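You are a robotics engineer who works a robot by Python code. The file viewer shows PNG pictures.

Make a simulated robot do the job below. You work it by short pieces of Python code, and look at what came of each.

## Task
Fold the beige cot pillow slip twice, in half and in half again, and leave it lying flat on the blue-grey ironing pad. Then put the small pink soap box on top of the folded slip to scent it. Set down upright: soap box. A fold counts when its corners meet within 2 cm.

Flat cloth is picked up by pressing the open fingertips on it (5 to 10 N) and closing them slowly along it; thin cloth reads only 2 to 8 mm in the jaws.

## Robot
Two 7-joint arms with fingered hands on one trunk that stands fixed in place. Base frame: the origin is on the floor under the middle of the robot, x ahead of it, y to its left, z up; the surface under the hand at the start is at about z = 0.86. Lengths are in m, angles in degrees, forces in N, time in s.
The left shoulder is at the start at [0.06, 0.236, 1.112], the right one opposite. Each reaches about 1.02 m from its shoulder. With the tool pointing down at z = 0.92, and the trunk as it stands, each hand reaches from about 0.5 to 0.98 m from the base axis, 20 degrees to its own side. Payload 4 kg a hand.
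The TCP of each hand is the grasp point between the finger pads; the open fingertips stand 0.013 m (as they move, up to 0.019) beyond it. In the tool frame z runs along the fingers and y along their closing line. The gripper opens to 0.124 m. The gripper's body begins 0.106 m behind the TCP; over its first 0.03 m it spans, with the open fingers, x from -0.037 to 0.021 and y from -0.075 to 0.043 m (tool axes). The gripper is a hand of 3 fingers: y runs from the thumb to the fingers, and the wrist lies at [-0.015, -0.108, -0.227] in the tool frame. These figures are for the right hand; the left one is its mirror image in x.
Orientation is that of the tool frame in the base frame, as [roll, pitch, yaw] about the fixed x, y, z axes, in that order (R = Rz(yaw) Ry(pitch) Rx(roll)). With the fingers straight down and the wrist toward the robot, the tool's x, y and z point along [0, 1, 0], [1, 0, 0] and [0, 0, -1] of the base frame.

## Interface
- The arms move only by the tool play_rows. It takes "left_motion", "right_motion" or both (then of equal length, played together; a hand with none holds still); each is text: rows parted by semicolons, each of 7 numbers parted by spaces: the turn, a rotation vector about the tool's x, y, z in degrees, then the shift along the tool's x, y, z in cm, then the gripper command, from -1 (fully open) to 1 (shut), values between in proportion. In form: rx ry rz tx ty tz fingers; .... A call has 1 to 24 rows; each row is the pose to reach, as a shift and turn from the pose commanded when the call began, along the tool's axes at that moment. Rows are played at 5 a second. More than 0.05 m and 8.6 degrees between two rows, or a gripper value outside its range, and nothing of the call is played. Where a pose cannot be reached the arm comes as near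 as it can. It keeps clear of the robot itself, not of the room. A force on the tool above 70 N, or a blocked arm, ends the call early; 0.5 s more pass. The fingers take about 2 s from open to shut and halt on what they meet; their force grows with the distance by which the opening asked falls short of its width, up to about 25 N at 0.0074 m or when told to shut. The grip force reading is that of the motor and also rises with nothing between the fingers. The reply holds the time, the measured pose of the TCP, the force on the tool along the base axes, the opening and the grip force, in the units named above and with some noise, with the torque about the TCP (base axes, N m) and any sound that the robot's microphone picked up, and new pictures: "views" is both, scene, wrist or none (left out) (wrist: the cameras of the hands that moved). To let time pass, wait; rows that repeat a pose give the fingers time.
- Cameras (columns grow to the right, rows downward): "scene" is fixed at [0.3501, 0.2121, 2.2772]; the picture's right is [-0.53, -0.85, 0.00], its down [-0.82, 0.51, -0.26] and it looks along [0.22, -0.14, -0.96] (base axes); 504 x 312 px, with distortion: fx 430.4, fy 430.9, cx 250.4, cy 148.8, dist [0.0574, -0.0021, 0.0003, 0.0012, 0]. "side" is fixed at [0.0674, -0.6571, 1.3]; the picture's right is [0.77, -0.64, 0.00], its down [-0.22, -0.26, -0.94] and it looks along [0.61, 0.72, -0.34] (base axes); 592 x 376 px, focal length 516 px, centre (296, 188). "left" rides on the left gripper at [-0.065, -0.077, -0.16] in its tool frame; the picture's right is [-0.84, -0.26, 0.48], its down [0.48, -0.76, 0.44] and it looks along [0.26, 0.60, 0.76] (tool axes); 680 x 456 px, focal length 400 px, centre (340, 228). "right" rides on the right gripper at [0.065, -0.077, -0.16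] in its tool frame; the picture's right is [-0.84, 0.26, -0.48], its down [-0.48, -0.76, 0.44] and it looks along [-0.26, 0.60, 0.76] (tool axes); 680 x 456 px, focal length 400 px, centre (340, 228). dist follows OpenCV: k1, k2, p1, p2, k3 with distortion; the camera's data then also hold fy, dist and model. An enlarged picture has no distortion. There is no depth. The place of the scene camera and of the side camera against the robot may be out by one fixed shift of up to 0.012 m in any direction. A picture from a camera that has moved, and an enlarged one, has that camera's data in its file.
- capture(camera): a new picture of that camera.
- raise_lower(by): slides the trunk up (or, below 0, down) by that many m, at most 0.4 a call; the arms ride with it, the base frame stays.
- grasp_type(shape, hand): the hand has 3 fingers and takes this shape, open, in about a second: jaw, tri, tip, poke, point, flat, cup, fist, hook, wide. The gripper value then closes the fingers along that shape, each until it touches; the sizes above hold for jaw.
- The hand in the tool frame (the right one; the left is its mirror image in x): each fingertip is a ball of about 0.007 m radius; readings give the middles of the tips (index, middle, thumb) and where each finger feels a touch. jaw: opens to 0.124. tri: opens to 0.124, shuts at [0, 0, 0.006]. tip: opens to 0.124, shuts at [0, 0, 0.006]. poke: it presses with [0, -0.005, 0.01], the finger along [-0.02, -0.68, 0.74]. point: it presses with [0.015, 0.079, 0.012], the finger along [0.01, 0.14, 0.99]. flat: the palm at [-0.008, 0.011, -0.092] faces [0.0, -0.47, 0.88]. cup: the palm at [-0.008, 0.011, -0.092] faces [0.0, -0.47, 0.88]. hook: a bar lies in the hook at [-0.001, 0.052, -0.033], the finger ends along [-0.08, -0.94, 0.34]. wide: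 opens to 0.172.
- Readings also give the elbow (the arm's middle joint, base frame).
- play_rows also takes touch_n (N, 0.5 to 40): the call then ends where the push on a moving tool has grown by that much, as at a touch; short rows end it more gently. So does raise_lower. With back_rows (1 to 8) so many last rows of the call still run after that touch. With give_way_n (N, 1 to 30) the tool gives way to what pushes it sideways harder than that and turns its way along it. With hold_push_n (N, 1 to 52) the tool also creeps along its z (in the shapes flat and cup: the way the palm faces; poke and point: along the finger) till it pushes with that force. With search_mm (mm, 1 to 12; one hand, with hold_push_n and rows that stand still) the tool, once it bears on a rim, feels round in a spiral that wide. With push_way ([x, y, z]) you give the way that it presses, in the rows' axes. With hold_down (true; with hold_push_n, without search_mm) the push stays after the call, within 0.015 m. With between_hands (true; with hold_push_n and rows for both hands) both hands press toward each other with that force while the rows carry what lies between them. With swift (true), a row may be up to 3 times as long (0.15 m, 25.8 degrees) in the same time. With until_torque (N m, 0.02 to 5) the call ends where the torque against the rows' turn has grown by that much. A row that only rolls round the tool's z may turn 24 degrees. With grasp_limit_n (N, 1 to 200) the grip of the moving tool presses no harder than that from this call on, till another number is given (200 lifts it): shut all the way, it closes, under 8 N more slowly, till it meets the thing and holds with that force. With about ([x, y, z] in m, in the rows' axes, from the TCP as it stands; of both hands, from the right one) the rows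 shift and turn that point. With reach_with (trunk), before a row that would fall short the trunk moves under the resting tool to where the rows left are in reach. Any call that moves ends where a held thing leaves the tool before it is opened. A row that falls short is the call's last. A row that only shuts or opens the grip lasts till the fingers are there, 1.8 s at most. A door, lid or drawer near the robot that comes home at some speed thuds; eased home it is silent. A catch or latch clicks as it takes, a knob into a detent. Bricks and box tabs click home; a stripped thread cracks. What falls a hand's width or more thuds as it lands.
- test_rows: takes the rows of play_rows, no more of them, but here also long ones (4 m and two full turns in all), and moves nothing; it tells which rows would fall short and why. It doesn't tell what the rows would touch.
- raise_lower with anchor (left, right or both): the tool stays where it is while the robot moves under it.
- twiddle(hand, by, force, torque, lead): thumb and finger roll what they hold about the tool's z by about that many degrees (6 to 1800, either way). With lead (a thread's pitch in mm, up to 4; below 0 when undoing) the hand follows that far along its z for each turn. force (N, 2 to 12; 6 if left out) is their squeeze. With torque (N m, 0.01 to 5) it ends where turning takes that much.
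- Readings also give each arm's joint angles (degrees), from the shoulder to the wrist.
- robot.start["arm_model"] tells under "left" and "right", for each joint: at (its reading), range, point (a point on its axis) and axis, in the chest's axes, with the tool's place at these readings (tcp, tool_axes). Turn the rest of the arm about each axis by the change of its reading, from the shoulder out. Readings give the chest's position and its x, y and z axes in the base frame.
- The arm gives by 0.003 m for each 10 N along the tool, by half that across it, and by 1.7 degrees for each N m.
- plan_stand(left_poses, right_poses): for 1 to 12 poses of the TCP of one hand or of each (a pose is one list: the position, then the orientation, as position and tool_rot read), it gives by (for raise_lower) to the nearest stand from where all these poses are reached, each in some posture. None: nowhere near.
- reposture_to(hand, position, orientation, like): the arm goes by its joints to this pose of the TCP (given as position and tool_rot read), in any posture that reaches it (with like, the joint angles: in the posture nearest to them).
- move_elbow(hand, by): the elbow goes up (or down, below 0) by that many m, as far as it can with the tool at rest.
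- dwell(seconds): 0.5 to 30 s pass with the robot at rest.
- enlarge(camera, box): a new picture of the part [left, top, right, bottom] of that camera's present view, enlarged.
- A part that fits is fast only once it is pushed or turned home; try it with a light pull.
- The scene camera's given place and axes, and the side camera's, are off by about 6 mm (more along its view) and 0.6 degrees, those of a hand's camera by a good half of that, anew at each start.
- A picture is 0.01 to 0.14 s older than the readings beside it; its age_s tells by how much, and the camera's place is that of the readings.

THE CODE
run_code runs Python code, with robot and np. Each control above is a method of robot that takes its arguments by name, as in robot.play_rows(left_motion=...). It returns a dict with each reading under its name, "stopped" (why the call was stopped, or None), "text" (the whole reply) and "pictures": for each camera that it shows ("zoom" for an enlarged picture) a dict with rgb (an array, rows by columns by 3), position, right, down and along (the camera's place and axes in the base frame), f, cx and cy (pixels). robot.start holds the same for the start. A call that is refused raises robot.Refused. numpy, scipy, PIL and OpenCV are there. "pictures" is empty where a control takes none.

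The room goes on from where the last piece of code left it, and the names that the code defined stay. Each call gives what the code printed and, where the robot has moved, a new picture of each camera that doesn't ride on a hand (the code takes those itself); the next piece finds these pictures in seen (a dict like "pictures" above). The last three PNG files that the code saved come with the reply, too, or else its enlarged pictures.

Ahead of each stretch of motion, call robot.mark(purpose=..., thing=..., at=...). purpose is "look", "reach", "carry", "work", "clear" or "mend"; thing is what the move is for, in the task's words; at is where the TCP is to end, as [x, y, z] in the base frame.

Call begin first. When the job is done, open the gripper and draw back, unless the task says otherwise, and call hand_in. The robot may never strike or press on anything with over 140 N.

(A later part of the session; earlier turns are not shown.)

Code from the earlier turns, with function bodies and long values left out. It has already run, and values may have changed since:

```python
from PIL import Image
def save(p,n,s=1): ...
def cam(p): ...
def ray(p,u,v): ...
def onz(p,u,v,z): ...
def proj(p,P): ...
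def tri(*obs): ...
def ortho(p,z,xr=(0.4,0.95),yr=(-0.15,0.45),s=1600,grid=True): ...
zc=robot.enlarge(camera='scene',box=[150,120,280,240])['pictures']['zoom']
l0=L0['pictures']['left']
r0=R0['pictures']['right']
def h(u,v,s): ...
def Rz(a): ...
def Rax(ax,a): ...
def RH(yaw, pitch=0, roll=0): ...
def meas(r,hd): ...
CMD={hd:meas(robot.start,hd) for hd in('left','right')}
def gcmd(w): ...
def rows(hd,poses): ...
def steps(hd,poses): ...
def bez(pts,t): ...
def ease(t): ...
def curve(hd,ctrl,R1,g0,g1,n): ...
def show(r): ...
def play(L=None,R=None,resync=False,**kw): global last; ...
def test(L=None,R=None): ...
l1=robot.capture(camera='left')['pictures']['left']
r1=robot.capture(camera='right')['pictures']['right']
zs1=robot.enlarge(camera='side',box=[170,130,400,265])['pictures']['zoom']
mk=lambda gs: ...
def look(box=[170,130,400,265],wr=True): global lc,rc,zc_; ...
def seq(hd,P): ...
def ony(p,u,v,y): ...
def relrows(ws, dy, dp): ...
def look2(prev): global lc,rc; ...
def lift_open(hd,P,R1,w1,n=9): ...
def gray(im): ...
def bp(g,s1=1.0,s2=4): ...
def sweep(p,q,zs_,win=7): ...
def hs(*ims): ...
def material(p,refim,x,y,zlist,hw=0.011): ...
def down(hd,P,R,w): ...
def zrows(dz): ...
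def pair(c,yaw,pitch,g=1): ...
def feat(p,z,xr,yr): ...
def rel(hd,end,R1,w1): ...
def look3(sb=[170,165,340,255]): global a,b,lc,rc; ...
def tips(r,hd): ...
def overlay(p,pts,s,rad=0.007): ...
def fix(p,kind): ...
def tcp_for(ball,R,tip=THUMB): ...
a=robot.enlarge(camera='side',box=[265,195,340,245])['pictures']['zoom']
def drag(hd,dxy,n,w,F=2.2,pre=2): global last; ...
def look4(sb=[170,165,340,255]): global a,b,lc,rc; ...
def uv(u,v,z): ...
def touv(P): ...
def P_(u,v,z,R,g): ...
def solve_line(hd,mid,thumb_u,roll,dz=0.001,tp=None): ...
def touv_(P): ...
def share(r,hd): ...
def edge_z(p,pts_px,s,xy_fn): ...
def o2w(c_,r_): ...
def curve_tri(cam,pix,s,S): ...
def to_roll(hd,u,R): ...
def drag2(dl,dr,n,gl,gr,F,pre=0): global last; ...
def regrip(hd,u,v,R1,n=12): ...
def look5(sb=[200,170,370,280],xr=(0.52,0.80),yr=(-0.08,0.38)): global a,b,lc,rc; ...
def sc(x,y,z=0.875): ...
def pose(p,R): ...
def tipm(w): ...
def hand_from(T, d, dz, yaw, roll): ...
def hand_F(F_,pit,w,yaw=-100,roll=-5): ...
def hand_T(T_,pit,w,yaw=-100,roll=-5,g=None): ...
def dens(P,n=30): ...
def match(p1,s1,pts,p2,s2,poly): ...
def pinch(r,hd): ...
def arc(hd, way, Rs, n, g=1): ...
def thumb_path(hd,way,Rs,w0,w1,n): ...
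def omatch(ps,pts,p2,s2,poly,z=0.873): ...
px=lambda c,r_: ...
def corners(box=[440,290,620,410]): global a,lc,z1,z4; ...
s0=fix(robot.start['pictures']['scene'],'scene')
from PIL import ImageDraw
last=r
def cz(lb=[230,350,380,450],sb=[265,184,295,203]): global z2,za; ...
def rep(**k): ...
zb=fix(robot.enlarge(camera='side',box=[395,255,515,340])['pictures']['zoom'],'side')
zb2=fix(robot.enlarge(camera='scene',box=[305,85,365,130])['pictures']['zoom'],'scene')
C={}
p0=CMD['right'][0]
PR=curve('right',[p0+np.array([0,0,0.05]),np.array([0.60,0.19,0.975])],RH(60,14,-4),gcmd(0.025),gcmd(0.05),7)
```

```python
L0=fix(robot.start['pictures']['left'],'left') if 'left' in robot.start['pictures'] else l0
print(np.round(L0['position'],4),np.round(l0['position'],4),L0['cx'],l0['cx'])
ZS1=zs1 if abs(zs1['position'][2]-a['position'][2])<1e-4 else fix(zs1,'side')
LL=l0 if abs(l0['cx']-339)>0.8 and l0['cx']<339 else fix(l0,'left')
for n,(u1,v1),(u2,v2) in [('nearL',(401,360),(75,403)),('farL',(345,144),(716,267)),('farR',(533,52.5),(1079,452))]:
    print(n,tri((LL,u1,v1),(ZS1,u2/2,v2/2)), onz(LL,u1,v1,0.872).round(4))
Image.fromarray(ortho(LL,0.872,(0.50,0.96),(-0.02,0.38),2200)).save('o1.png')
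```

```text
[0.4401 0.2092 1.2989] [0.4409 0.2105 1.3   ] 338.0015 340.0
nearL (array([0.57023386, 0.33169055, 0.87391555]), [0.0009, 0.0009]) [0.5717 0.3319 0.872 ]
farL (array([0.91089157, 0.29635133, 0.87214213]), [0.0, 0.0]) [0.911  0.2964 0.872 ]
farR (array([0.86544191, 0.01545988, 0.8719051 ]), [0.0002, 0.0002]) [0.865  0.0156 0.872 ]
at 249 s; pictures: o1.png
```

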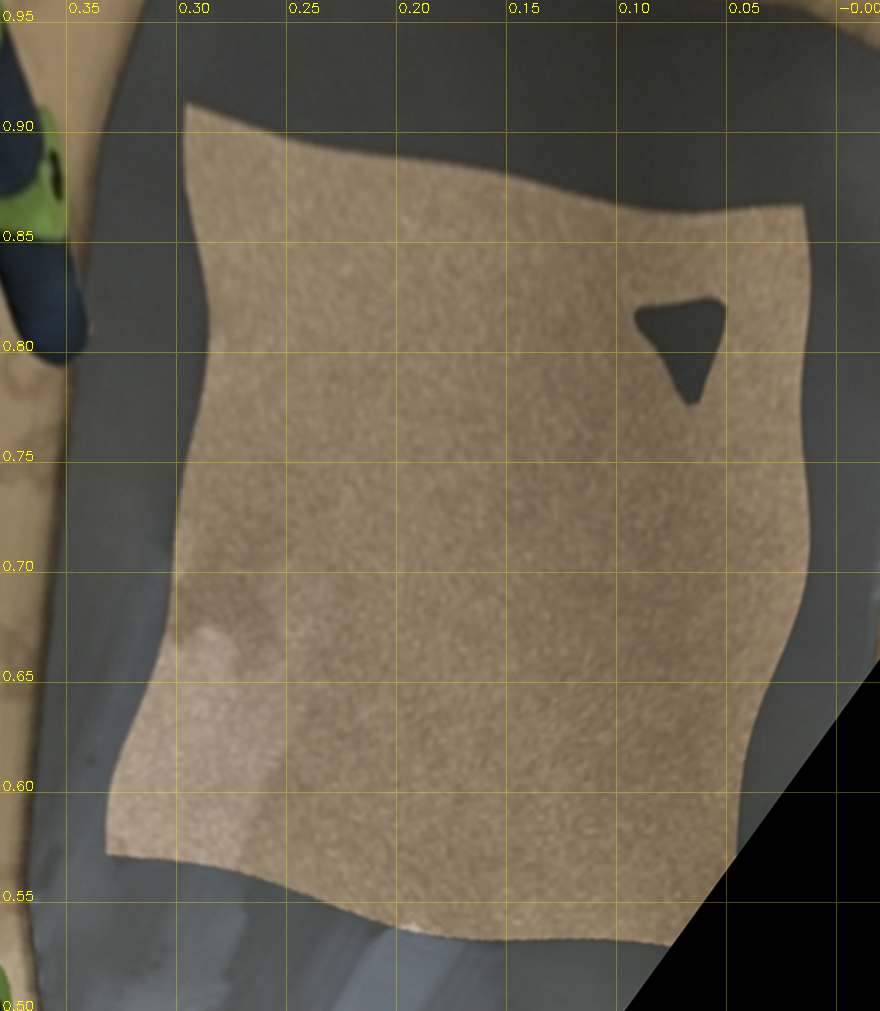

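```python
CMD['left']=meas(last,'left'); CMD['right']=meas(last,'right')
camT=np.array([-0.065,-0.077,-0.16]); cr=np.array([-0.84,-0.26,0.48]); cd=np.array([0.48,-0.76,0.44]); ca=np.array([0.26,0.60,0.76])
def pix(p,R,X):
    d=R.T@(np.array(X)-(p+R@camT)); return np.round([340+400*d@cr/(d@ca),228+400*d@cd/(d@ca)])
cands=[]
for cam,yaw,pit,roll in [((0.70,0.42,0.925),-60,58,0),((0.68,0.44,0.92),-60,60,0),((0.66,0.46,0.915),-55,60,0),((0.70,0.42,0.925),-70,58,0),((0.68,0.42,0.925),-70,56,0),((0.66,0.44,0.92),-70,58,0),((0.66,0.42,0.92),-62,58,0)]:
    R=RH(yaw,pit,roll); p=np.array(cam)-R@camT; wr=p+R@np.array([0.015,-0.108,-0.227])
    t=robot.test_rows(left_motion=rows('left',[(p,R,gcmd(0.01))]))['text']
    print(cam,yaw,pit,'TCP',p.round(3),'wrist',wr.round(3),'corner px',pix(p,R,(0.76,0.245,0.873)),'CL px',pix(p,R,(0.60,0.255,0.873)),t.split('\n')[0][:230])
```

```text
(0.7, 0.42, 0.925) -60 58 TCP [0.845 0.3   0.906] wrist [0.733 0.523 0.934] corner px [599. 286.] CL px [2261. -156.] every row is in reach
(0.68, 0.44, 0.92) -60 60 TCP [0.825 0.319 0.907] wrist [0.713 0.544 0.927] corner px [566. 288.] CL px [1494.   10.] every row is in reach
(0.66, 0.46, 0.915) -55 60 TCP [0.815 0.352 0.902] wrist [0.683 0.566 0.922] corner px [574. 261.] CL px [1345.    9.] every row is in reach
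(0.7, 0.42, 0.925) -70 58 TCP [0.821 0.276 0.906] wrist [0.75  0.516 0.934] corner px [520. 318.] CL px [1364.   60.] every row is in reach
(0.68, 0.42, 0.925) -70 56 TCP [0.801 0.277 0.899] wrist [0.73  0.516 0.937] corner px [471. 317.] CL px [1128.  109.] every row is in reach
(0.66, 0.44, 0.92) -70 58 TCP [0.781 0.296 0.901] wrist [0.71  0.536 0.929] corner px [450. 319.] CL px [929. 154.] every row is in reach
(0.66, 0.42, 0.92) -62 58 TCP [0.8   0.295 0.901] wrist [0.696 0.522 0.929] corner px [490. 308.] CL px [1221.   94.] every row is in reach
at 249 s; pictures: scene, side
```

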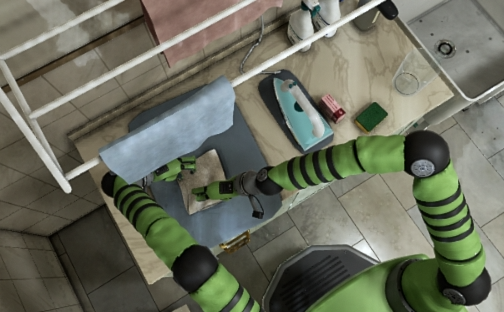

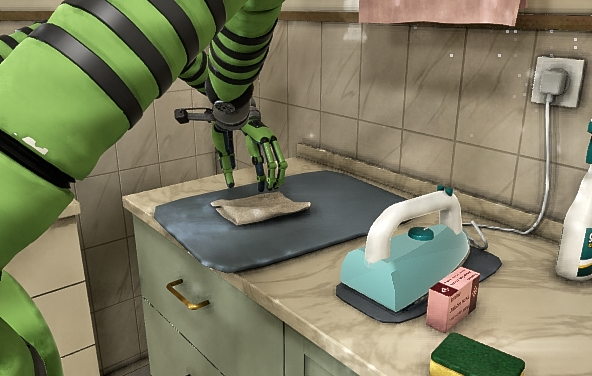

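```python
sc=fix(robot.capture(camera='scene')['pictures']['scene'],'scene')
print([onz(sc,u,v,0.86).round(3) for u,v in[(77,146),(110,205),(150,280)]])
Image.fromarray(ortho(s0,0.86,(0.30,1.10),(0.25,0.95),1000)).save('o1.png')
for cam,yaw,pit in [((0.70,0.49,0.919),-78,64),((0.68,0.49,0.919),-78,64),((0.67,0.48,0.919),-72,64),((0.68,0.47,0.919),-76,64)]:
    R=RH(yaw,pit,0); p=np.array(cam)-R@camT; wr=p+R@np.array([0.015,-0.108,-0.227])
    t=robot.test_rows(left_motion=rows('left',[(p,R,gcmd(0.01))]))['text']
    print(cam,yaw,pit,'TCP',p.round(3),'wrist',wr.round(3),[pix(p,R,X).tolist() for X in((0.778,0.245,0.873),(0.70,0.26,0.873),(0.65,0.26,0.873),p)],t.split('\n')[0][:230])
```

```text
[array([1.017, 0.496, 0.86 ]), array([0.779, 0.494, 0.86 ]), array([0.503, 0.496, 0.86 ])]
(0.7, 0.49, 0.919) -78 64 TCP [0.8   0.33  0.918] wrist [0.763 0.579 0.921] [[474.0, 342.0], [617.0, 294.0], [743.0, 245.0], [345.0, 321.0]] left hand would fall short: row 1 (row 1: the arm is stretched; short by 0.038 m and 14.0 degrees; no clear posture reaches the last pose from here; it does with the tool turned by [23.0, -5.0, 19.0] degrees about the base axes; w
(0.68, 0.49, 0.919) -78 64 TCP [0.78  0.33  0.918] wrist [0.743 0.579 0.921] [[445.0, 354.0], [574.0, 310.0], [689.0, 266.0], [345.0, 321.0]] left hand would fall short: row 1 (row 1: the arm is stretched; short by 0.018 m and 7.0 degrees; the last pose is in reach with the trunk moved by -0.1 m; with reach_with the robot looks for a place from which the rows are in rea
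(0.67, 0.48, 0.919) -72 64 TCP [0.787 0.331 0.918] wrist [0.723 0.575 0.921] [[467.0, 345.0], [603.0, 303.0], [735.0, 256.0], [345.0, 321.0]] every row is in reach
(0.68, 0.47, 0.919) -76 64 TCP [0.786 0.313 0.918] wrist [0.74  0.561 0.921] [[450.0, 358.0], [592.0, 313.0], [725.0, 264.0], [345.0, 321.0]] left hand would fall short: row 1 (row 1: the arm is stretched; short by 0.005 m and 2.0 degrees; the last pose is in reach with the trunk moved by -0.05 m; with reach_with the robot looks for a place from which the rows are in re
at 249 s; pictures: scene, side, o1.png
```

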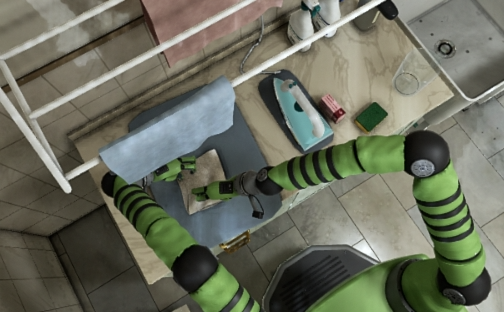

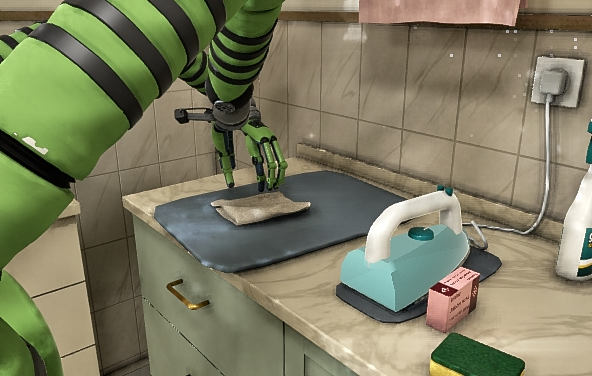

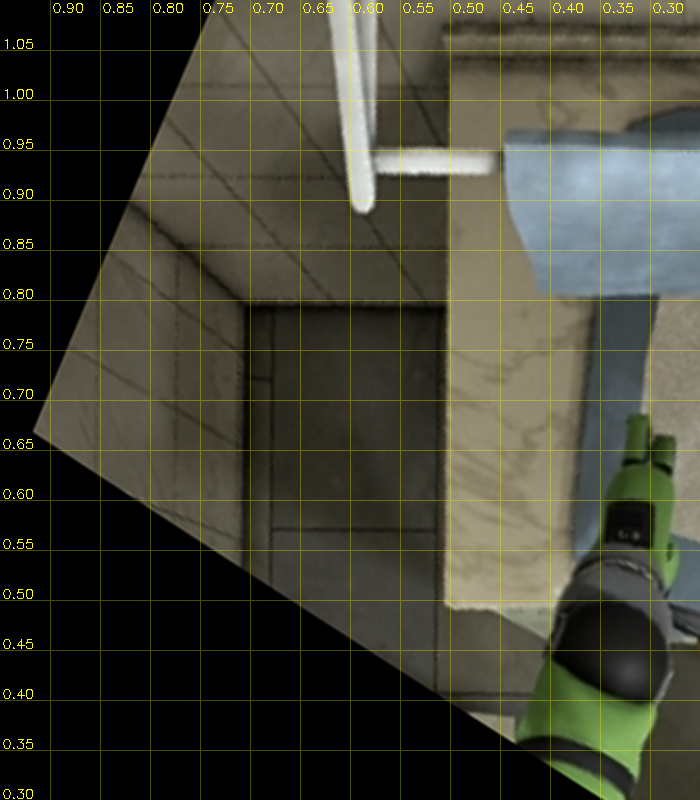

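```python
Rv=RH(-73,63,0); pv=np.array([0.66,0.47,0.922])-Rv@camT; print(pv)
PL=curve('left',[np.array([0.735,0.262,0.945]),pv],Rv,gcmd(0.03),gcmd(0.008),11)
test(L=PL)
t=robot.test_rows(left_motion=rows('left',PL))['text']
if t.startswith('every'):
    robot.mark(purpose='look',thing='beige cot pillow slip',at=[float(x) for x in pv])
    r=play(L=PL)
    lc=fix(robot.capture(camera='left')['pictures']['left'],'left'); save(lc,'l.png',2)
    q=proj(lc,np.array([0.76,0.247,0.874])); print(q)
```

```text
[0.77406114 0.31924255 0.91796902]
L steps [0.012 5.538]
every row is in reach
left fingertips at the last pose, as now bent (base frame): [[0.771, 0.303, 0.935], [0.787, 0.308, 0.935], [0.773, 0.322, 0.894]]
t 251.6 stopped None
left position=[0.7754, 0.3184, 0.9176] tool_rot=[117.1, 0.5, 16.9] contact_force=[0.5, 0.6, -0.5] torque=[0.02, -0.01, -0.01] width=0.0075 grasp_force=0.1 elbow=[0.4116, 0.4266, 1.0999] joint angles=[26.7, 76.7, -9.1, 37.5, -95.4, -100.4, 58.0] fingertips=[[-0.0082, 0.0107, 0.0053], [0.0084, 0.0112, 0.0056], [0.0001, -0.011, 0.0065]]
right position=[0.599, 0.1888, 0.9753] tool_rot=[165.9, 3.9, 150.1] contact_force=[-0.9, 0.5, 0.1] torque=[0.02, -0.01, 0.01] width=0.0509 grasp_force=0.2 elbow=[0.3668, -0.2308, 1.3677] joint angles=[-13.8, 48.2, 24.5, 102.7, -115.0, 8.2, 70.9] fingertips=[[0.008, 0.0316, 0.0052], [-0.0092, 0.0324, 0.0036], [-0.0013, -0.0326, 0.0071]]
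{"left joints allow a turn about the tool's z of": [10.0, -130.0]}
[462.04465597 342.71225782]
at 252 s; pictures: scene, side, l.png
```

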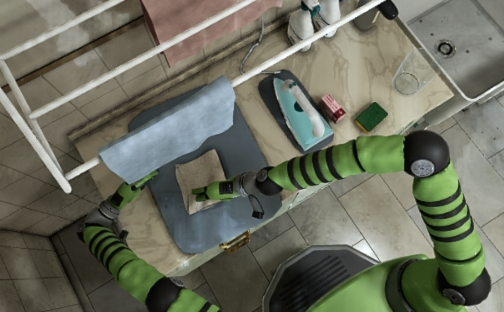

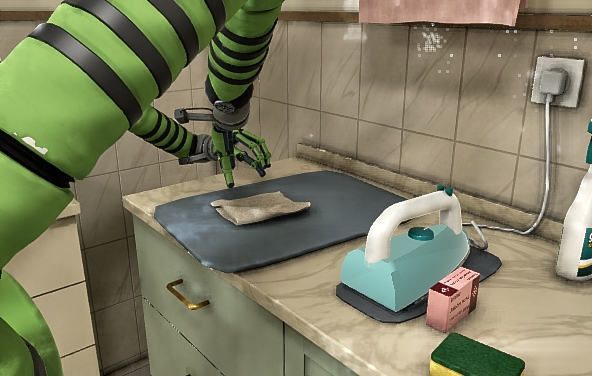

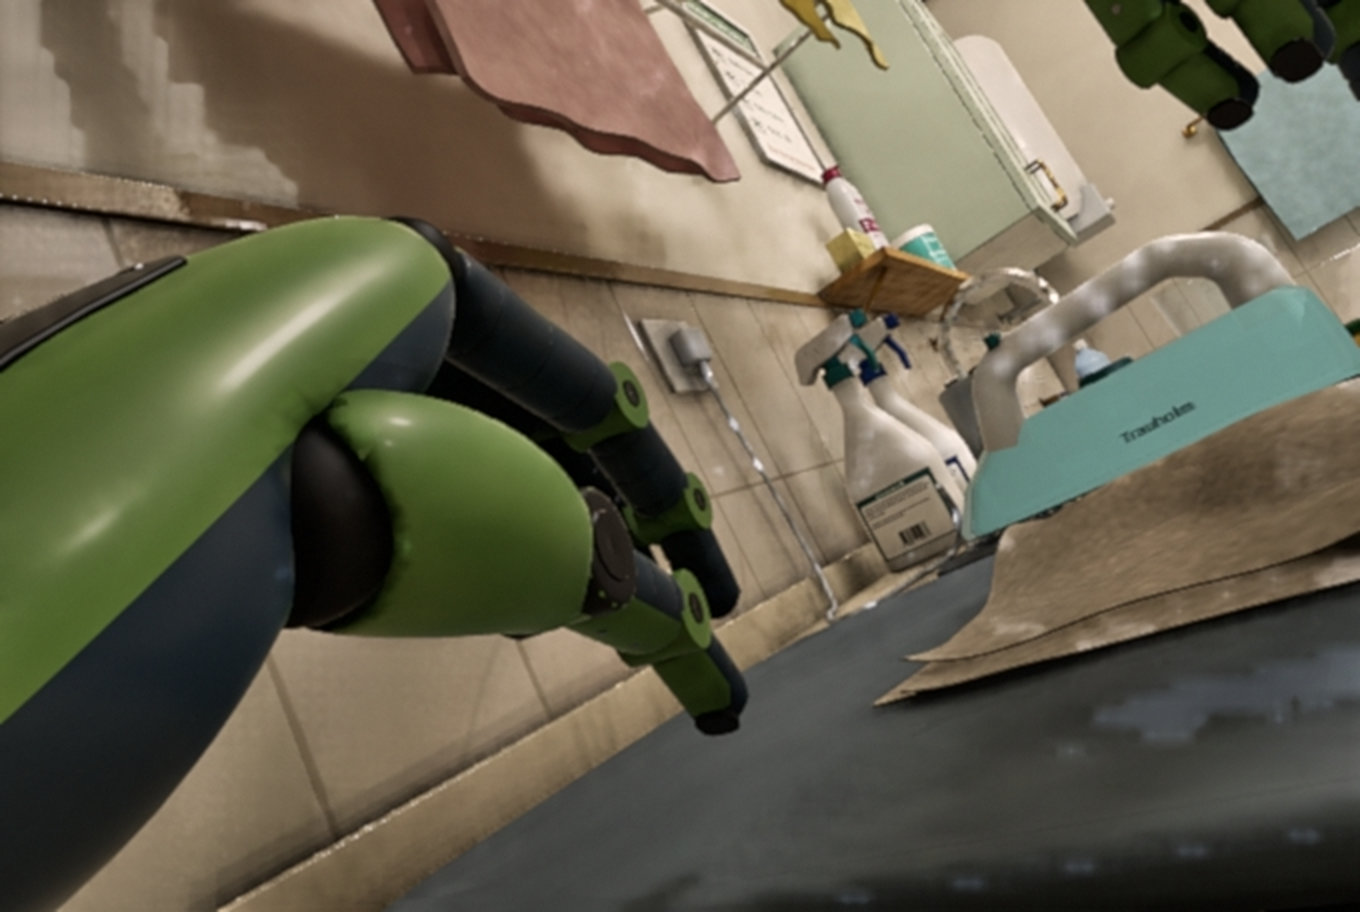

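```python
def zavg(cam,box,n=4):
    ps=[fix(robot.enlarge(camera=cam,box=box)['pictures']['zoom'],cam) for _ in range(n)]
    q=dict(ps[0]); q['rgb']=np.mean([p['rgb'].astype(float) for p in ps],0); return q
def sv(q,name,g=0.5,s=2):
    im=(255*(np.clip(q['rgb'],0,255)/200.)**g).clip(0,255).astype(np.uint8); Image.fromarray(im).resize((im.shape[1]*s,im.shape[0]*s),Image.LANCZOS).save(name)
q1=zavg('left',[430,305,540,379]); sv(q1,'z1.png')
q2=zavg('left',[500,275,610,349]); sv(q2,'z2.png')
q3=zavg('left',[570,250,680,324]); sv(q3,'z3.png')
```

```text
at 252 s; pictures: z1.png, z2.png, z3.png
```

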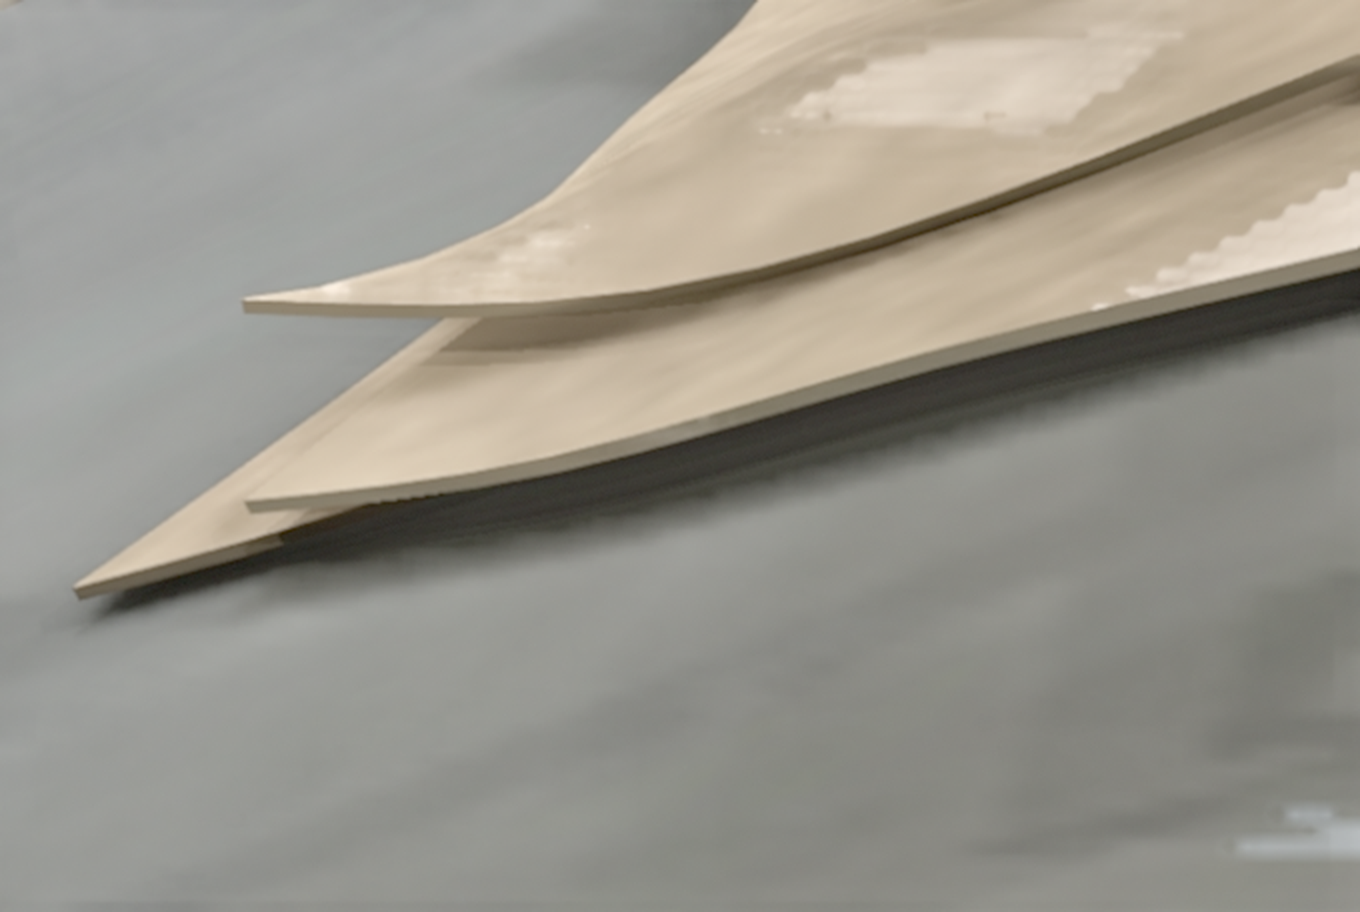

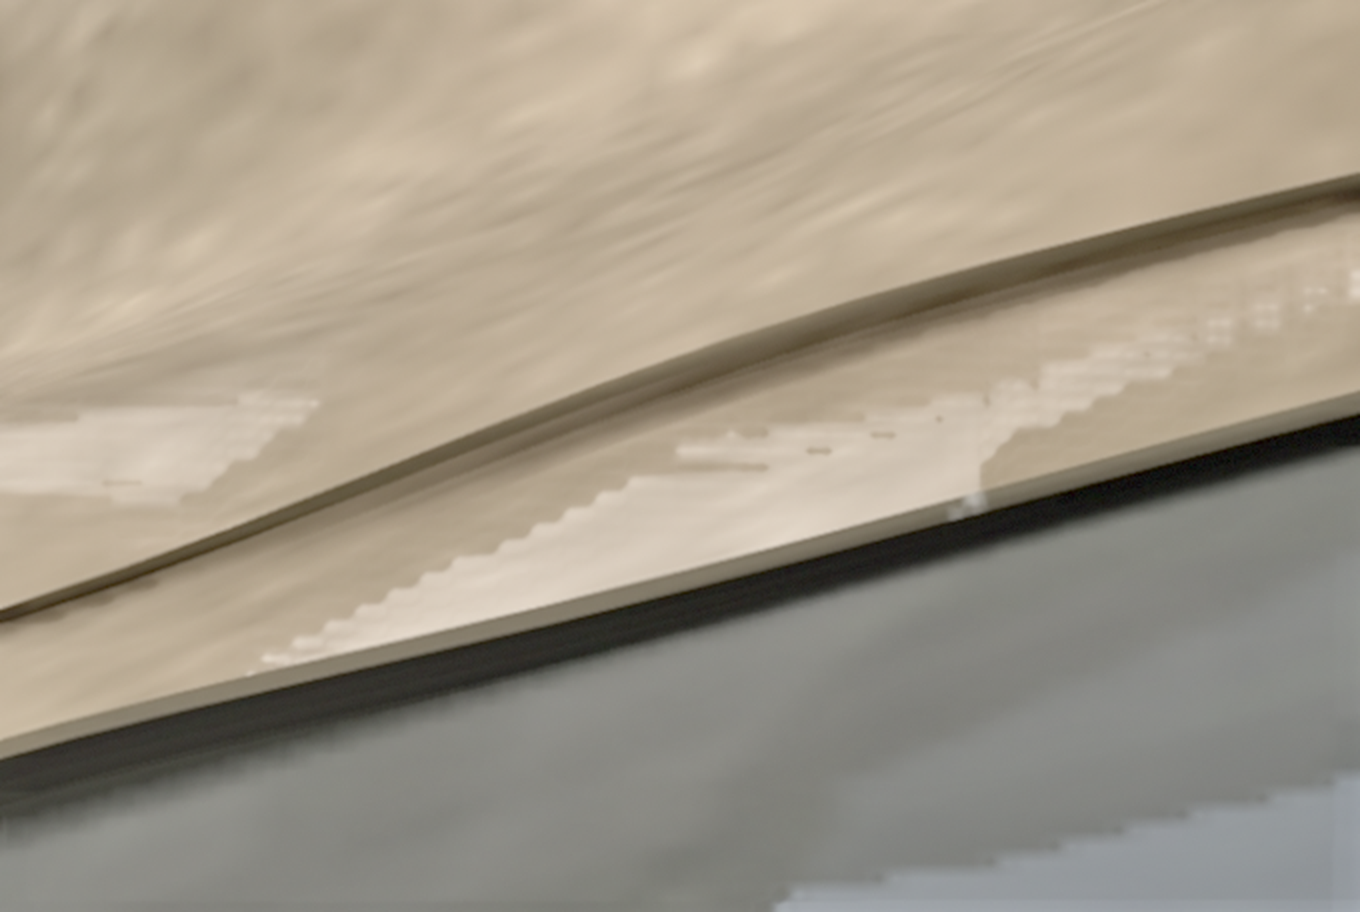

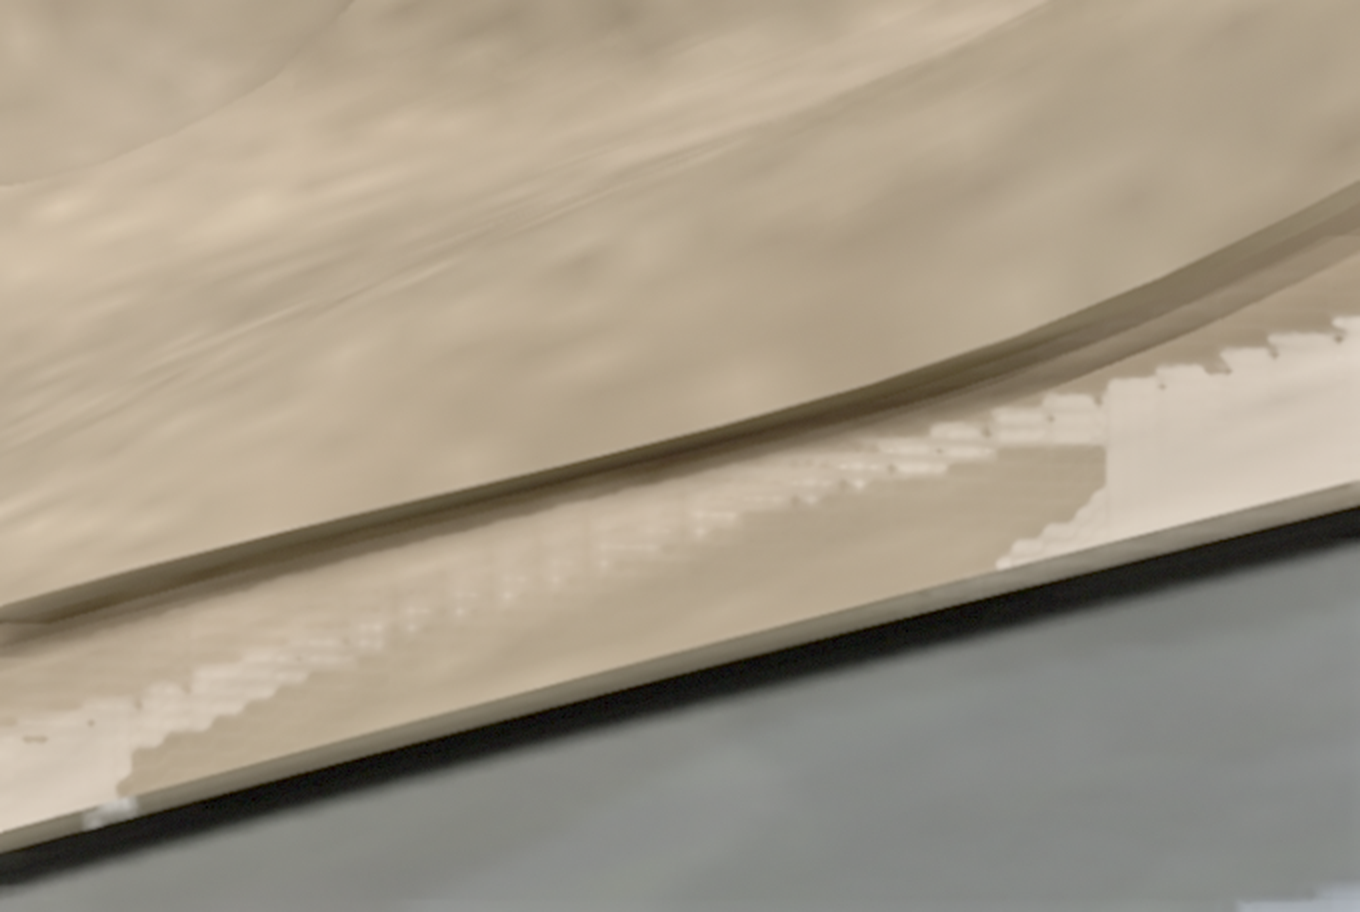

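```python
keys={'thumb':(0,-0.011,0.007),'thumbIP':(0,-0.04,-0.02),'thumbbase':(0,-0.077,-0.08),'body1':(-0.021,-0.075,-0.136),'body2':(0.037,-0.075,-0.136),'wrist':(0.015,-0.108,-0.227),'cam':tuple(camT)}
for cam,yaw,pit,roll in [((0.665,0.47,0.894),-73,63,25),((0.665,0.47,0.894),-73,62,32),((0.67,0.46,0.893),-70,62,32),((0.66,0.46,0.893),-75,62,32)]:
    R=RH(yaw,pit,roll); p=np.array(cam)-R@camT
    t=robot.test_rows(left_motion=rows('left',[(p,R,gcmd(0.008))]))['text']
    print(cam,yaw,pit,roll,p.round(3),{k:round(float((p+R@np.array(v))[2]),3) for k,v in keys.items()},[pix(p,R,X).tolist() for X in((0.778,0.245,0.873),(0.70,0.26,0.873),(0.65,0.26,0.873))],t.split('\n')[0][:200])
rcp=fix(robot.capture(camera='right')['pictures']['right'],'right'); print(proj(rcp,lc['position']))
za=fix(robot.enlarge(camera='side',box=[140,110,280,200])['pictures']['zoom'],'side'); save(za,'a.png',2); print(proj(za,lc['position'])*2)
zs=fix(robot.enlarge(camera='scene',box=[70,160,190,260])['pictures']['zoom'],'scene'); save(zs,'s.png',2); print(proj(zs,lc['position'])*2, zs['f'])
```

```text
(0.665, 0.47, 0.894) -73 63 25 [0.775 0.318 0.918] {'thumb': 0.906, 'thumbIP': 0.894, 'thumbbase': 0.889, 'body1': 0.904, 'body2': 0.929, 'wrist': 0.93, 'cam': 0.894} [[456.0, 326.0], [545.0, 228.0], [625.0, 135.0]] every row is in reach
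(0.665, 0.47, 0.894) -73 62 32 [0.773 0.318 0.922] {'thumb': 0.911, 'thumbIP': 0.9, 'thumbbase': 0.897, 'body1': 0.909, 'body2': 0.94, 'wrist': 0.94, 'cam': 0.894} [[463.0, 321.0], [537.0, 213.0], [602.0, 112.0]] every row is in reach
(0.67, 0.46, 0.893) -70 62 32 [0.786 0.313 0.921] {'thumb': 0.91, 'thumbIP': 0.899, 'thumbbase': 0.896, 'body1': 0.908, 'body2': 0.939, 'wrist': 0.939, 'cam': 0.893} [[474.0, 302.0], [554.0, 185.0], [629.0, 72.0]] every row is in reach
(0.66, 0.46, 0.893) -75 62 32 [0.763 0.304 0.921] {'thumb': 0.91, 'thumbIP': 0.899, 'thumbbase': 0.896, 'body1': 0.908, 'body2': 0.939, 'wrist': 0.939, 'cam': 0.893} [[447.0, 347.0], [521.0, 238.0], [585.0, 138.0]] every row is in reach
[271.53378706  85.15805924]
[420.59928822 432.74295726]
[496.91001479 437.14520399] 1352.3
at 252 s; pictures: scene, side, a.png, s.png
```

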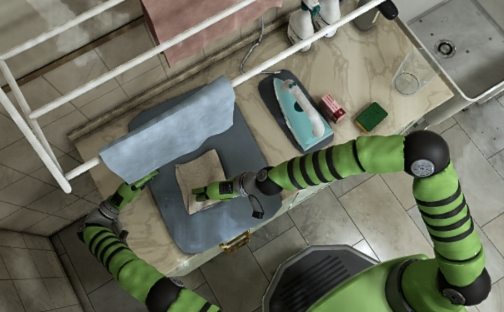

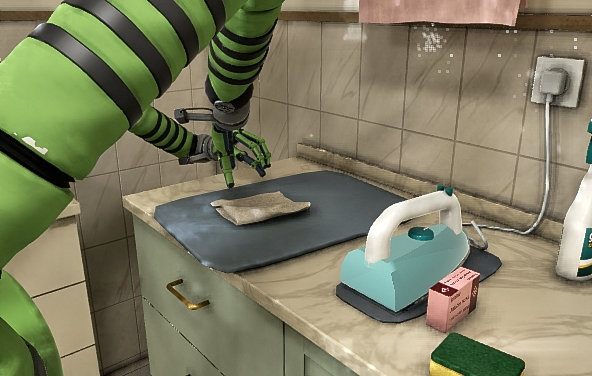

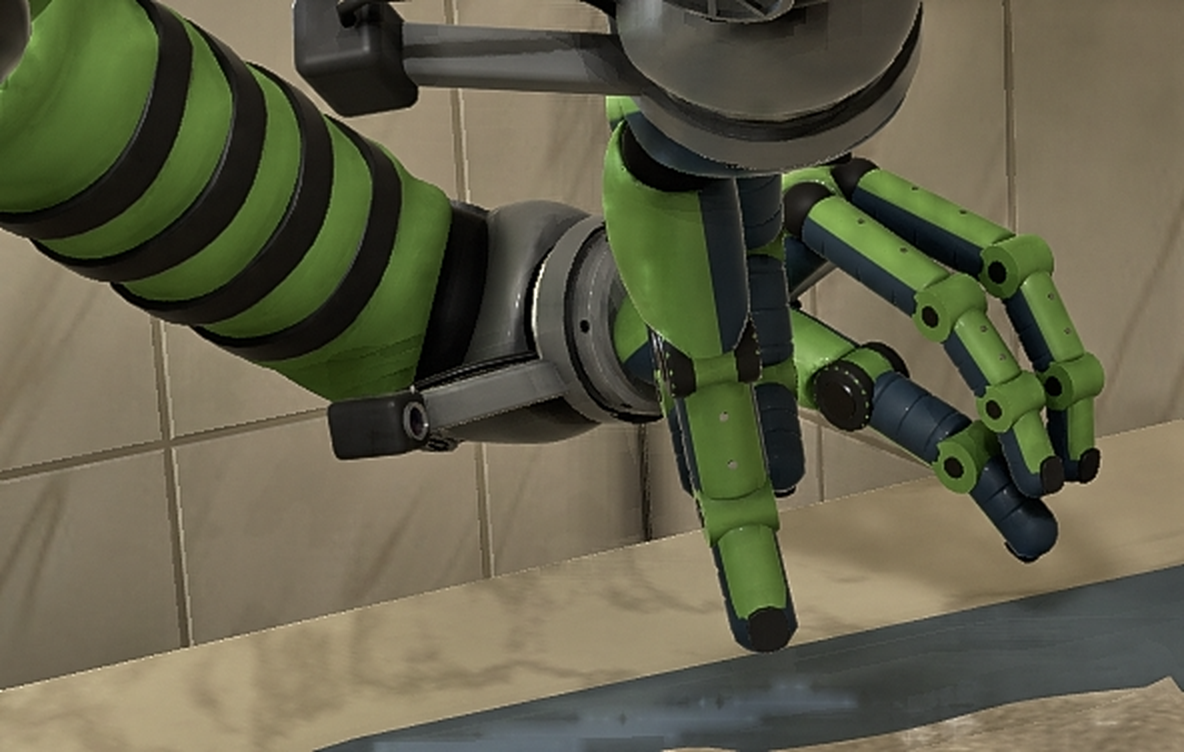

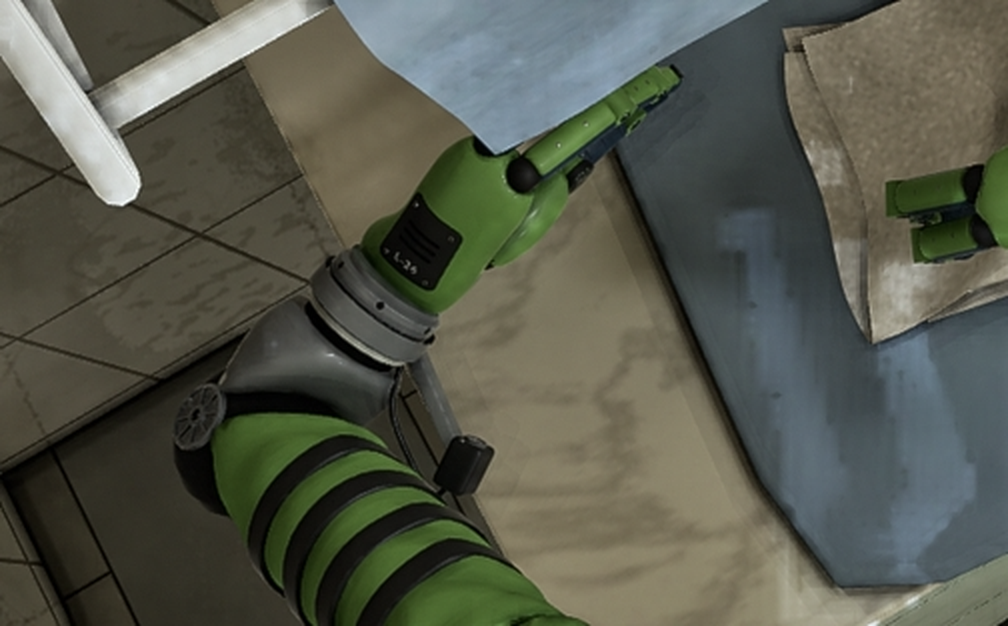

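```python
Rv=RH(-73,62,32); pv=np.array([0.665,0.47,0.8915])-Rv@camT
PL=curve('left',[pv],Rv,gcmd(0.008),gcmd(0.008),7); print(steps('left',PL))
robot.mark(purpose='look',thing='beige cot pillow slip',at=[float(x) for x in pv])
r=play(L=PL)
lc=fix(robot.capture(camera='left')['pictures']['left'],'left'); print(lc['position'])
def zat(X,w=110,n=4):
    u,v=proj(lc,np.array(X)); h_=w*456/680; u=min(max(u,w/2+3),680-w/2); 
    return zavg('left',[int(u-w/2),int(v-h_/2),int(u+w/2),int(v+h_/2)],n)
q1=zat((0.753,0.25,0.875),100); sv(q1,'z1.png')
q2=zat((0.705,0.26,0.875),110); sv(q2,'z2.png')
q3=zat((0.645,0.27,0.875),170); sv(q3,'z3.png')
```

```text
[0.    5.694]
t 253.5 stopped None
left position=[0.7759, 0.3178, 0.9199] tool_rot=[118.1, -31.7, 16.9] contact_force=[0.3, -0.6, 0.6] torque=[0.01, 0.0, 0.03] width=0.0075 grasp_force=0.0 elbow=[0.4097, 0.4305, 1.1291] joint angles=[25.3, 72.5, -10.8, 44.9, -99.2, -103.0, 22.3] fingertips=[[-0.0082, 0.0107, 0.0053], [0.0084, 0.0112, 0.0056], [0.0001, -0.011, 0.0065]]
right position=[0.599, 0.1889, 0.9753] tool_rot=[165.9, 3.9, 150.1] contact_force=[-0.5, -0.1, 0.3] torque=[-0.04, -0.01, 0.01] width=0.0509 grasp_force=0.0 elbow=[0.3668, -0.2308, 1.3677] joint angles=[-13.8, 48.2, 24.5, 102.7, -114.9, 8.2, 70.9] fingertips=[[0.008, 0.0316, 0.0052], [-0.0092, 0.0324, 0.0036], [-0.0013, -0.0326, 0.0071]]
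{"left joints allow a turn about the tool's z of": [210.0, -300.0]}
[0.66696259 0.46853449 0.8906706 ]
at 254 s; pictures: scene, side, z1.png, z2.png, z3.png
```

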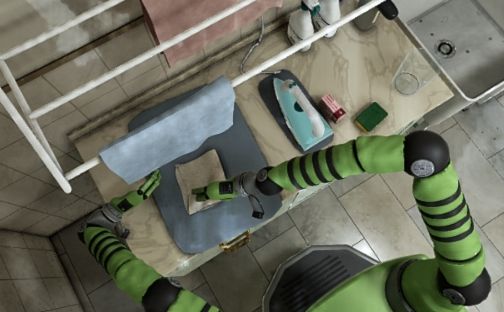

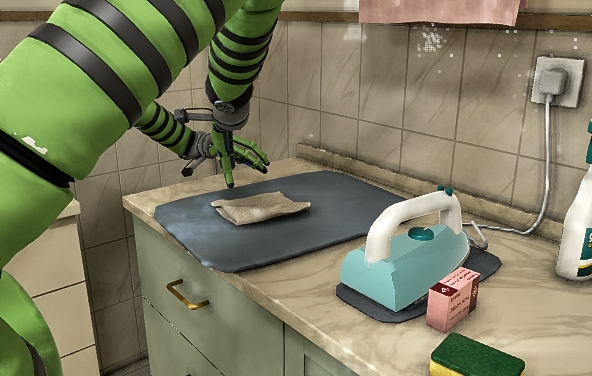

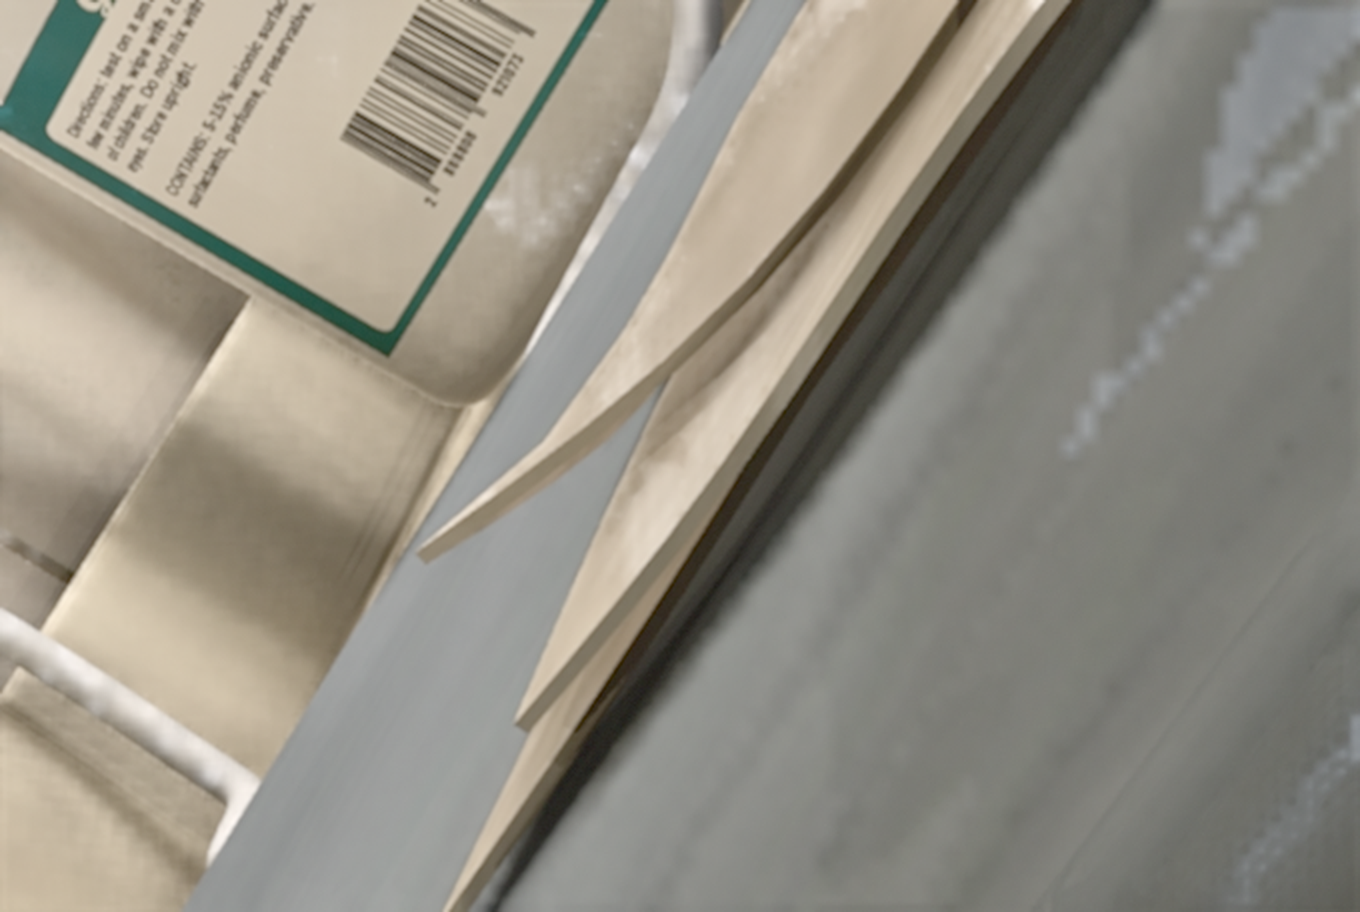

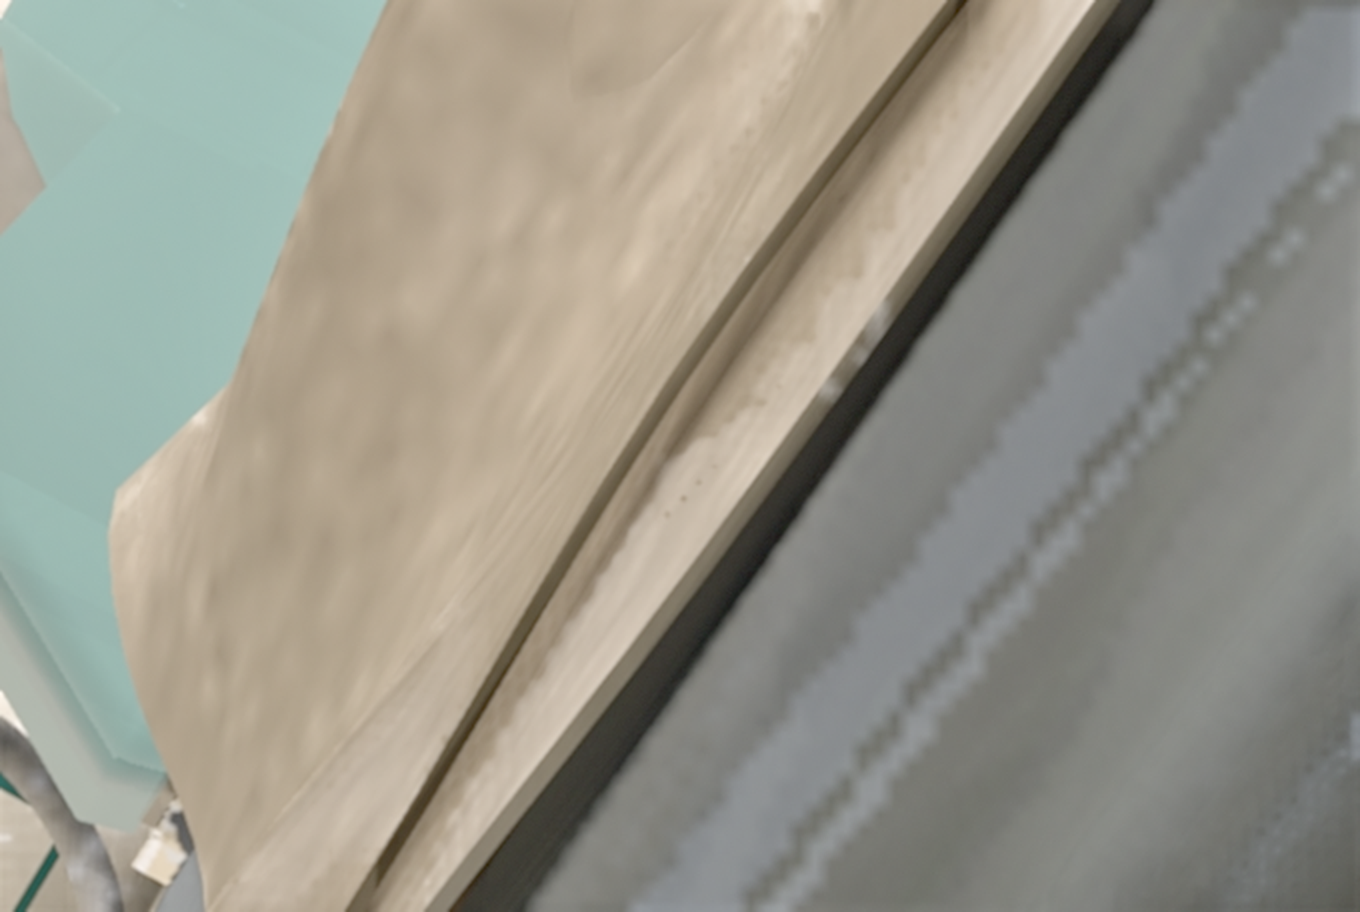

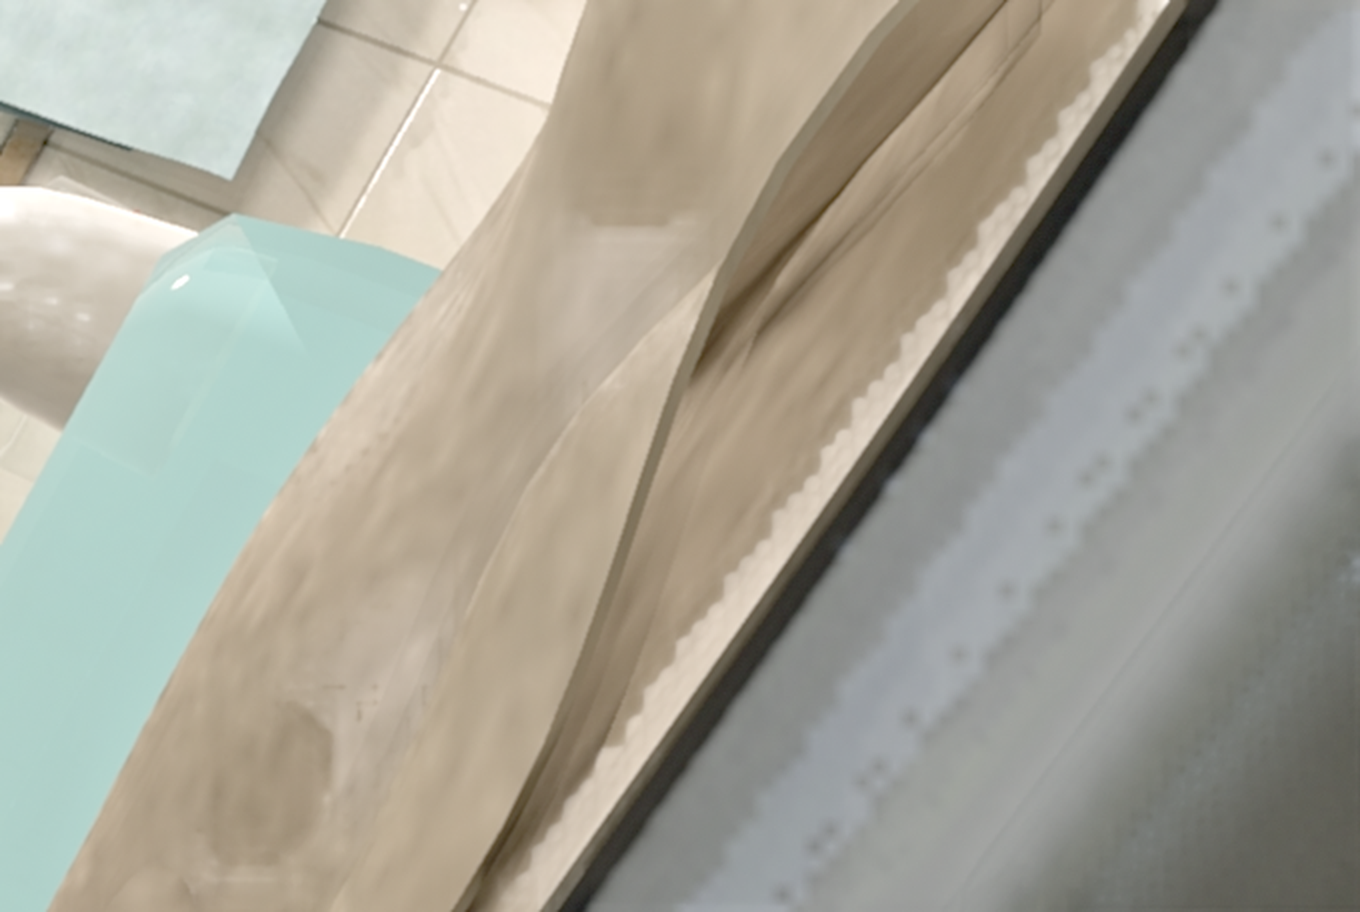

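```python
import cv2
def wall(q,y,xr,zr,sx,sz):
    xs=np.arange(xr[0],xr[1],1/sx)[::-1]; zs_=np.arange(zr[0],zr[1],1/sz)[::-1]
    X,Z=np.meshgrid(xs,zs_); Pw=np.stack([X,np.full_like(X,y),Z],-1)-np.array(q['position'])
    d=Pw@np.array(q['along']); u=q['cx']+q['f']*(Pw@np.array(q['right']))/d; v=q['cy']+q['f']*(Pw@np.array(q['down']))/d
    im=cv2.remap(q['rgb'].astype(np.float32),u.astype(np.float32),v.astype(np.float32),cv2.INTER_CUBIC)
    im=(255*(np.clip(im,0,255)/160.)**0.45).clip(0,255).astype(np.uint8); I=Image.fromarray(im); D=ImageDraw.Draw(I)
    for x in np.arange(np.ceil(xr[0]*100)/100,xr[1],0.01): D.line([((xr[1]-x)*sx,0),((xr[1]-x)*sx,12)],fill=(255,255,0)); D.text(((xr[1]-x)*sx+2,12),'%.2f'%x,fill=(255,255,0))
    for z in np.arange(np.ceil(zr[0]*500)/500,zr[1],0.002): D.line([(0,(zr[1]-z)*sz),(10,(zr[1]-z)*sz)],fill=(255,255,0)); D.text((12,(zr[1]-z)*sz-5),'%.3f'%z,fill=(255,255,0))
    return I
qa=zat((0.762,0.25,0.874),100,10); qb=zat((0.735,0.25,0.874),100,10)
wall(qa,0.25,(0.735,0.785),(0.866,0.882),26000,50000).save('z1.png')
wall(qb,0.25,(0.705,0.76),(0.866,0.882),24000,50000).save('z2.png')
qc=zavg('left',[560,3,680,84],6); sv(qc,'z3.png')
```

```text
at 254 s; pictures: z1.png, z2.png, z3.png
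```

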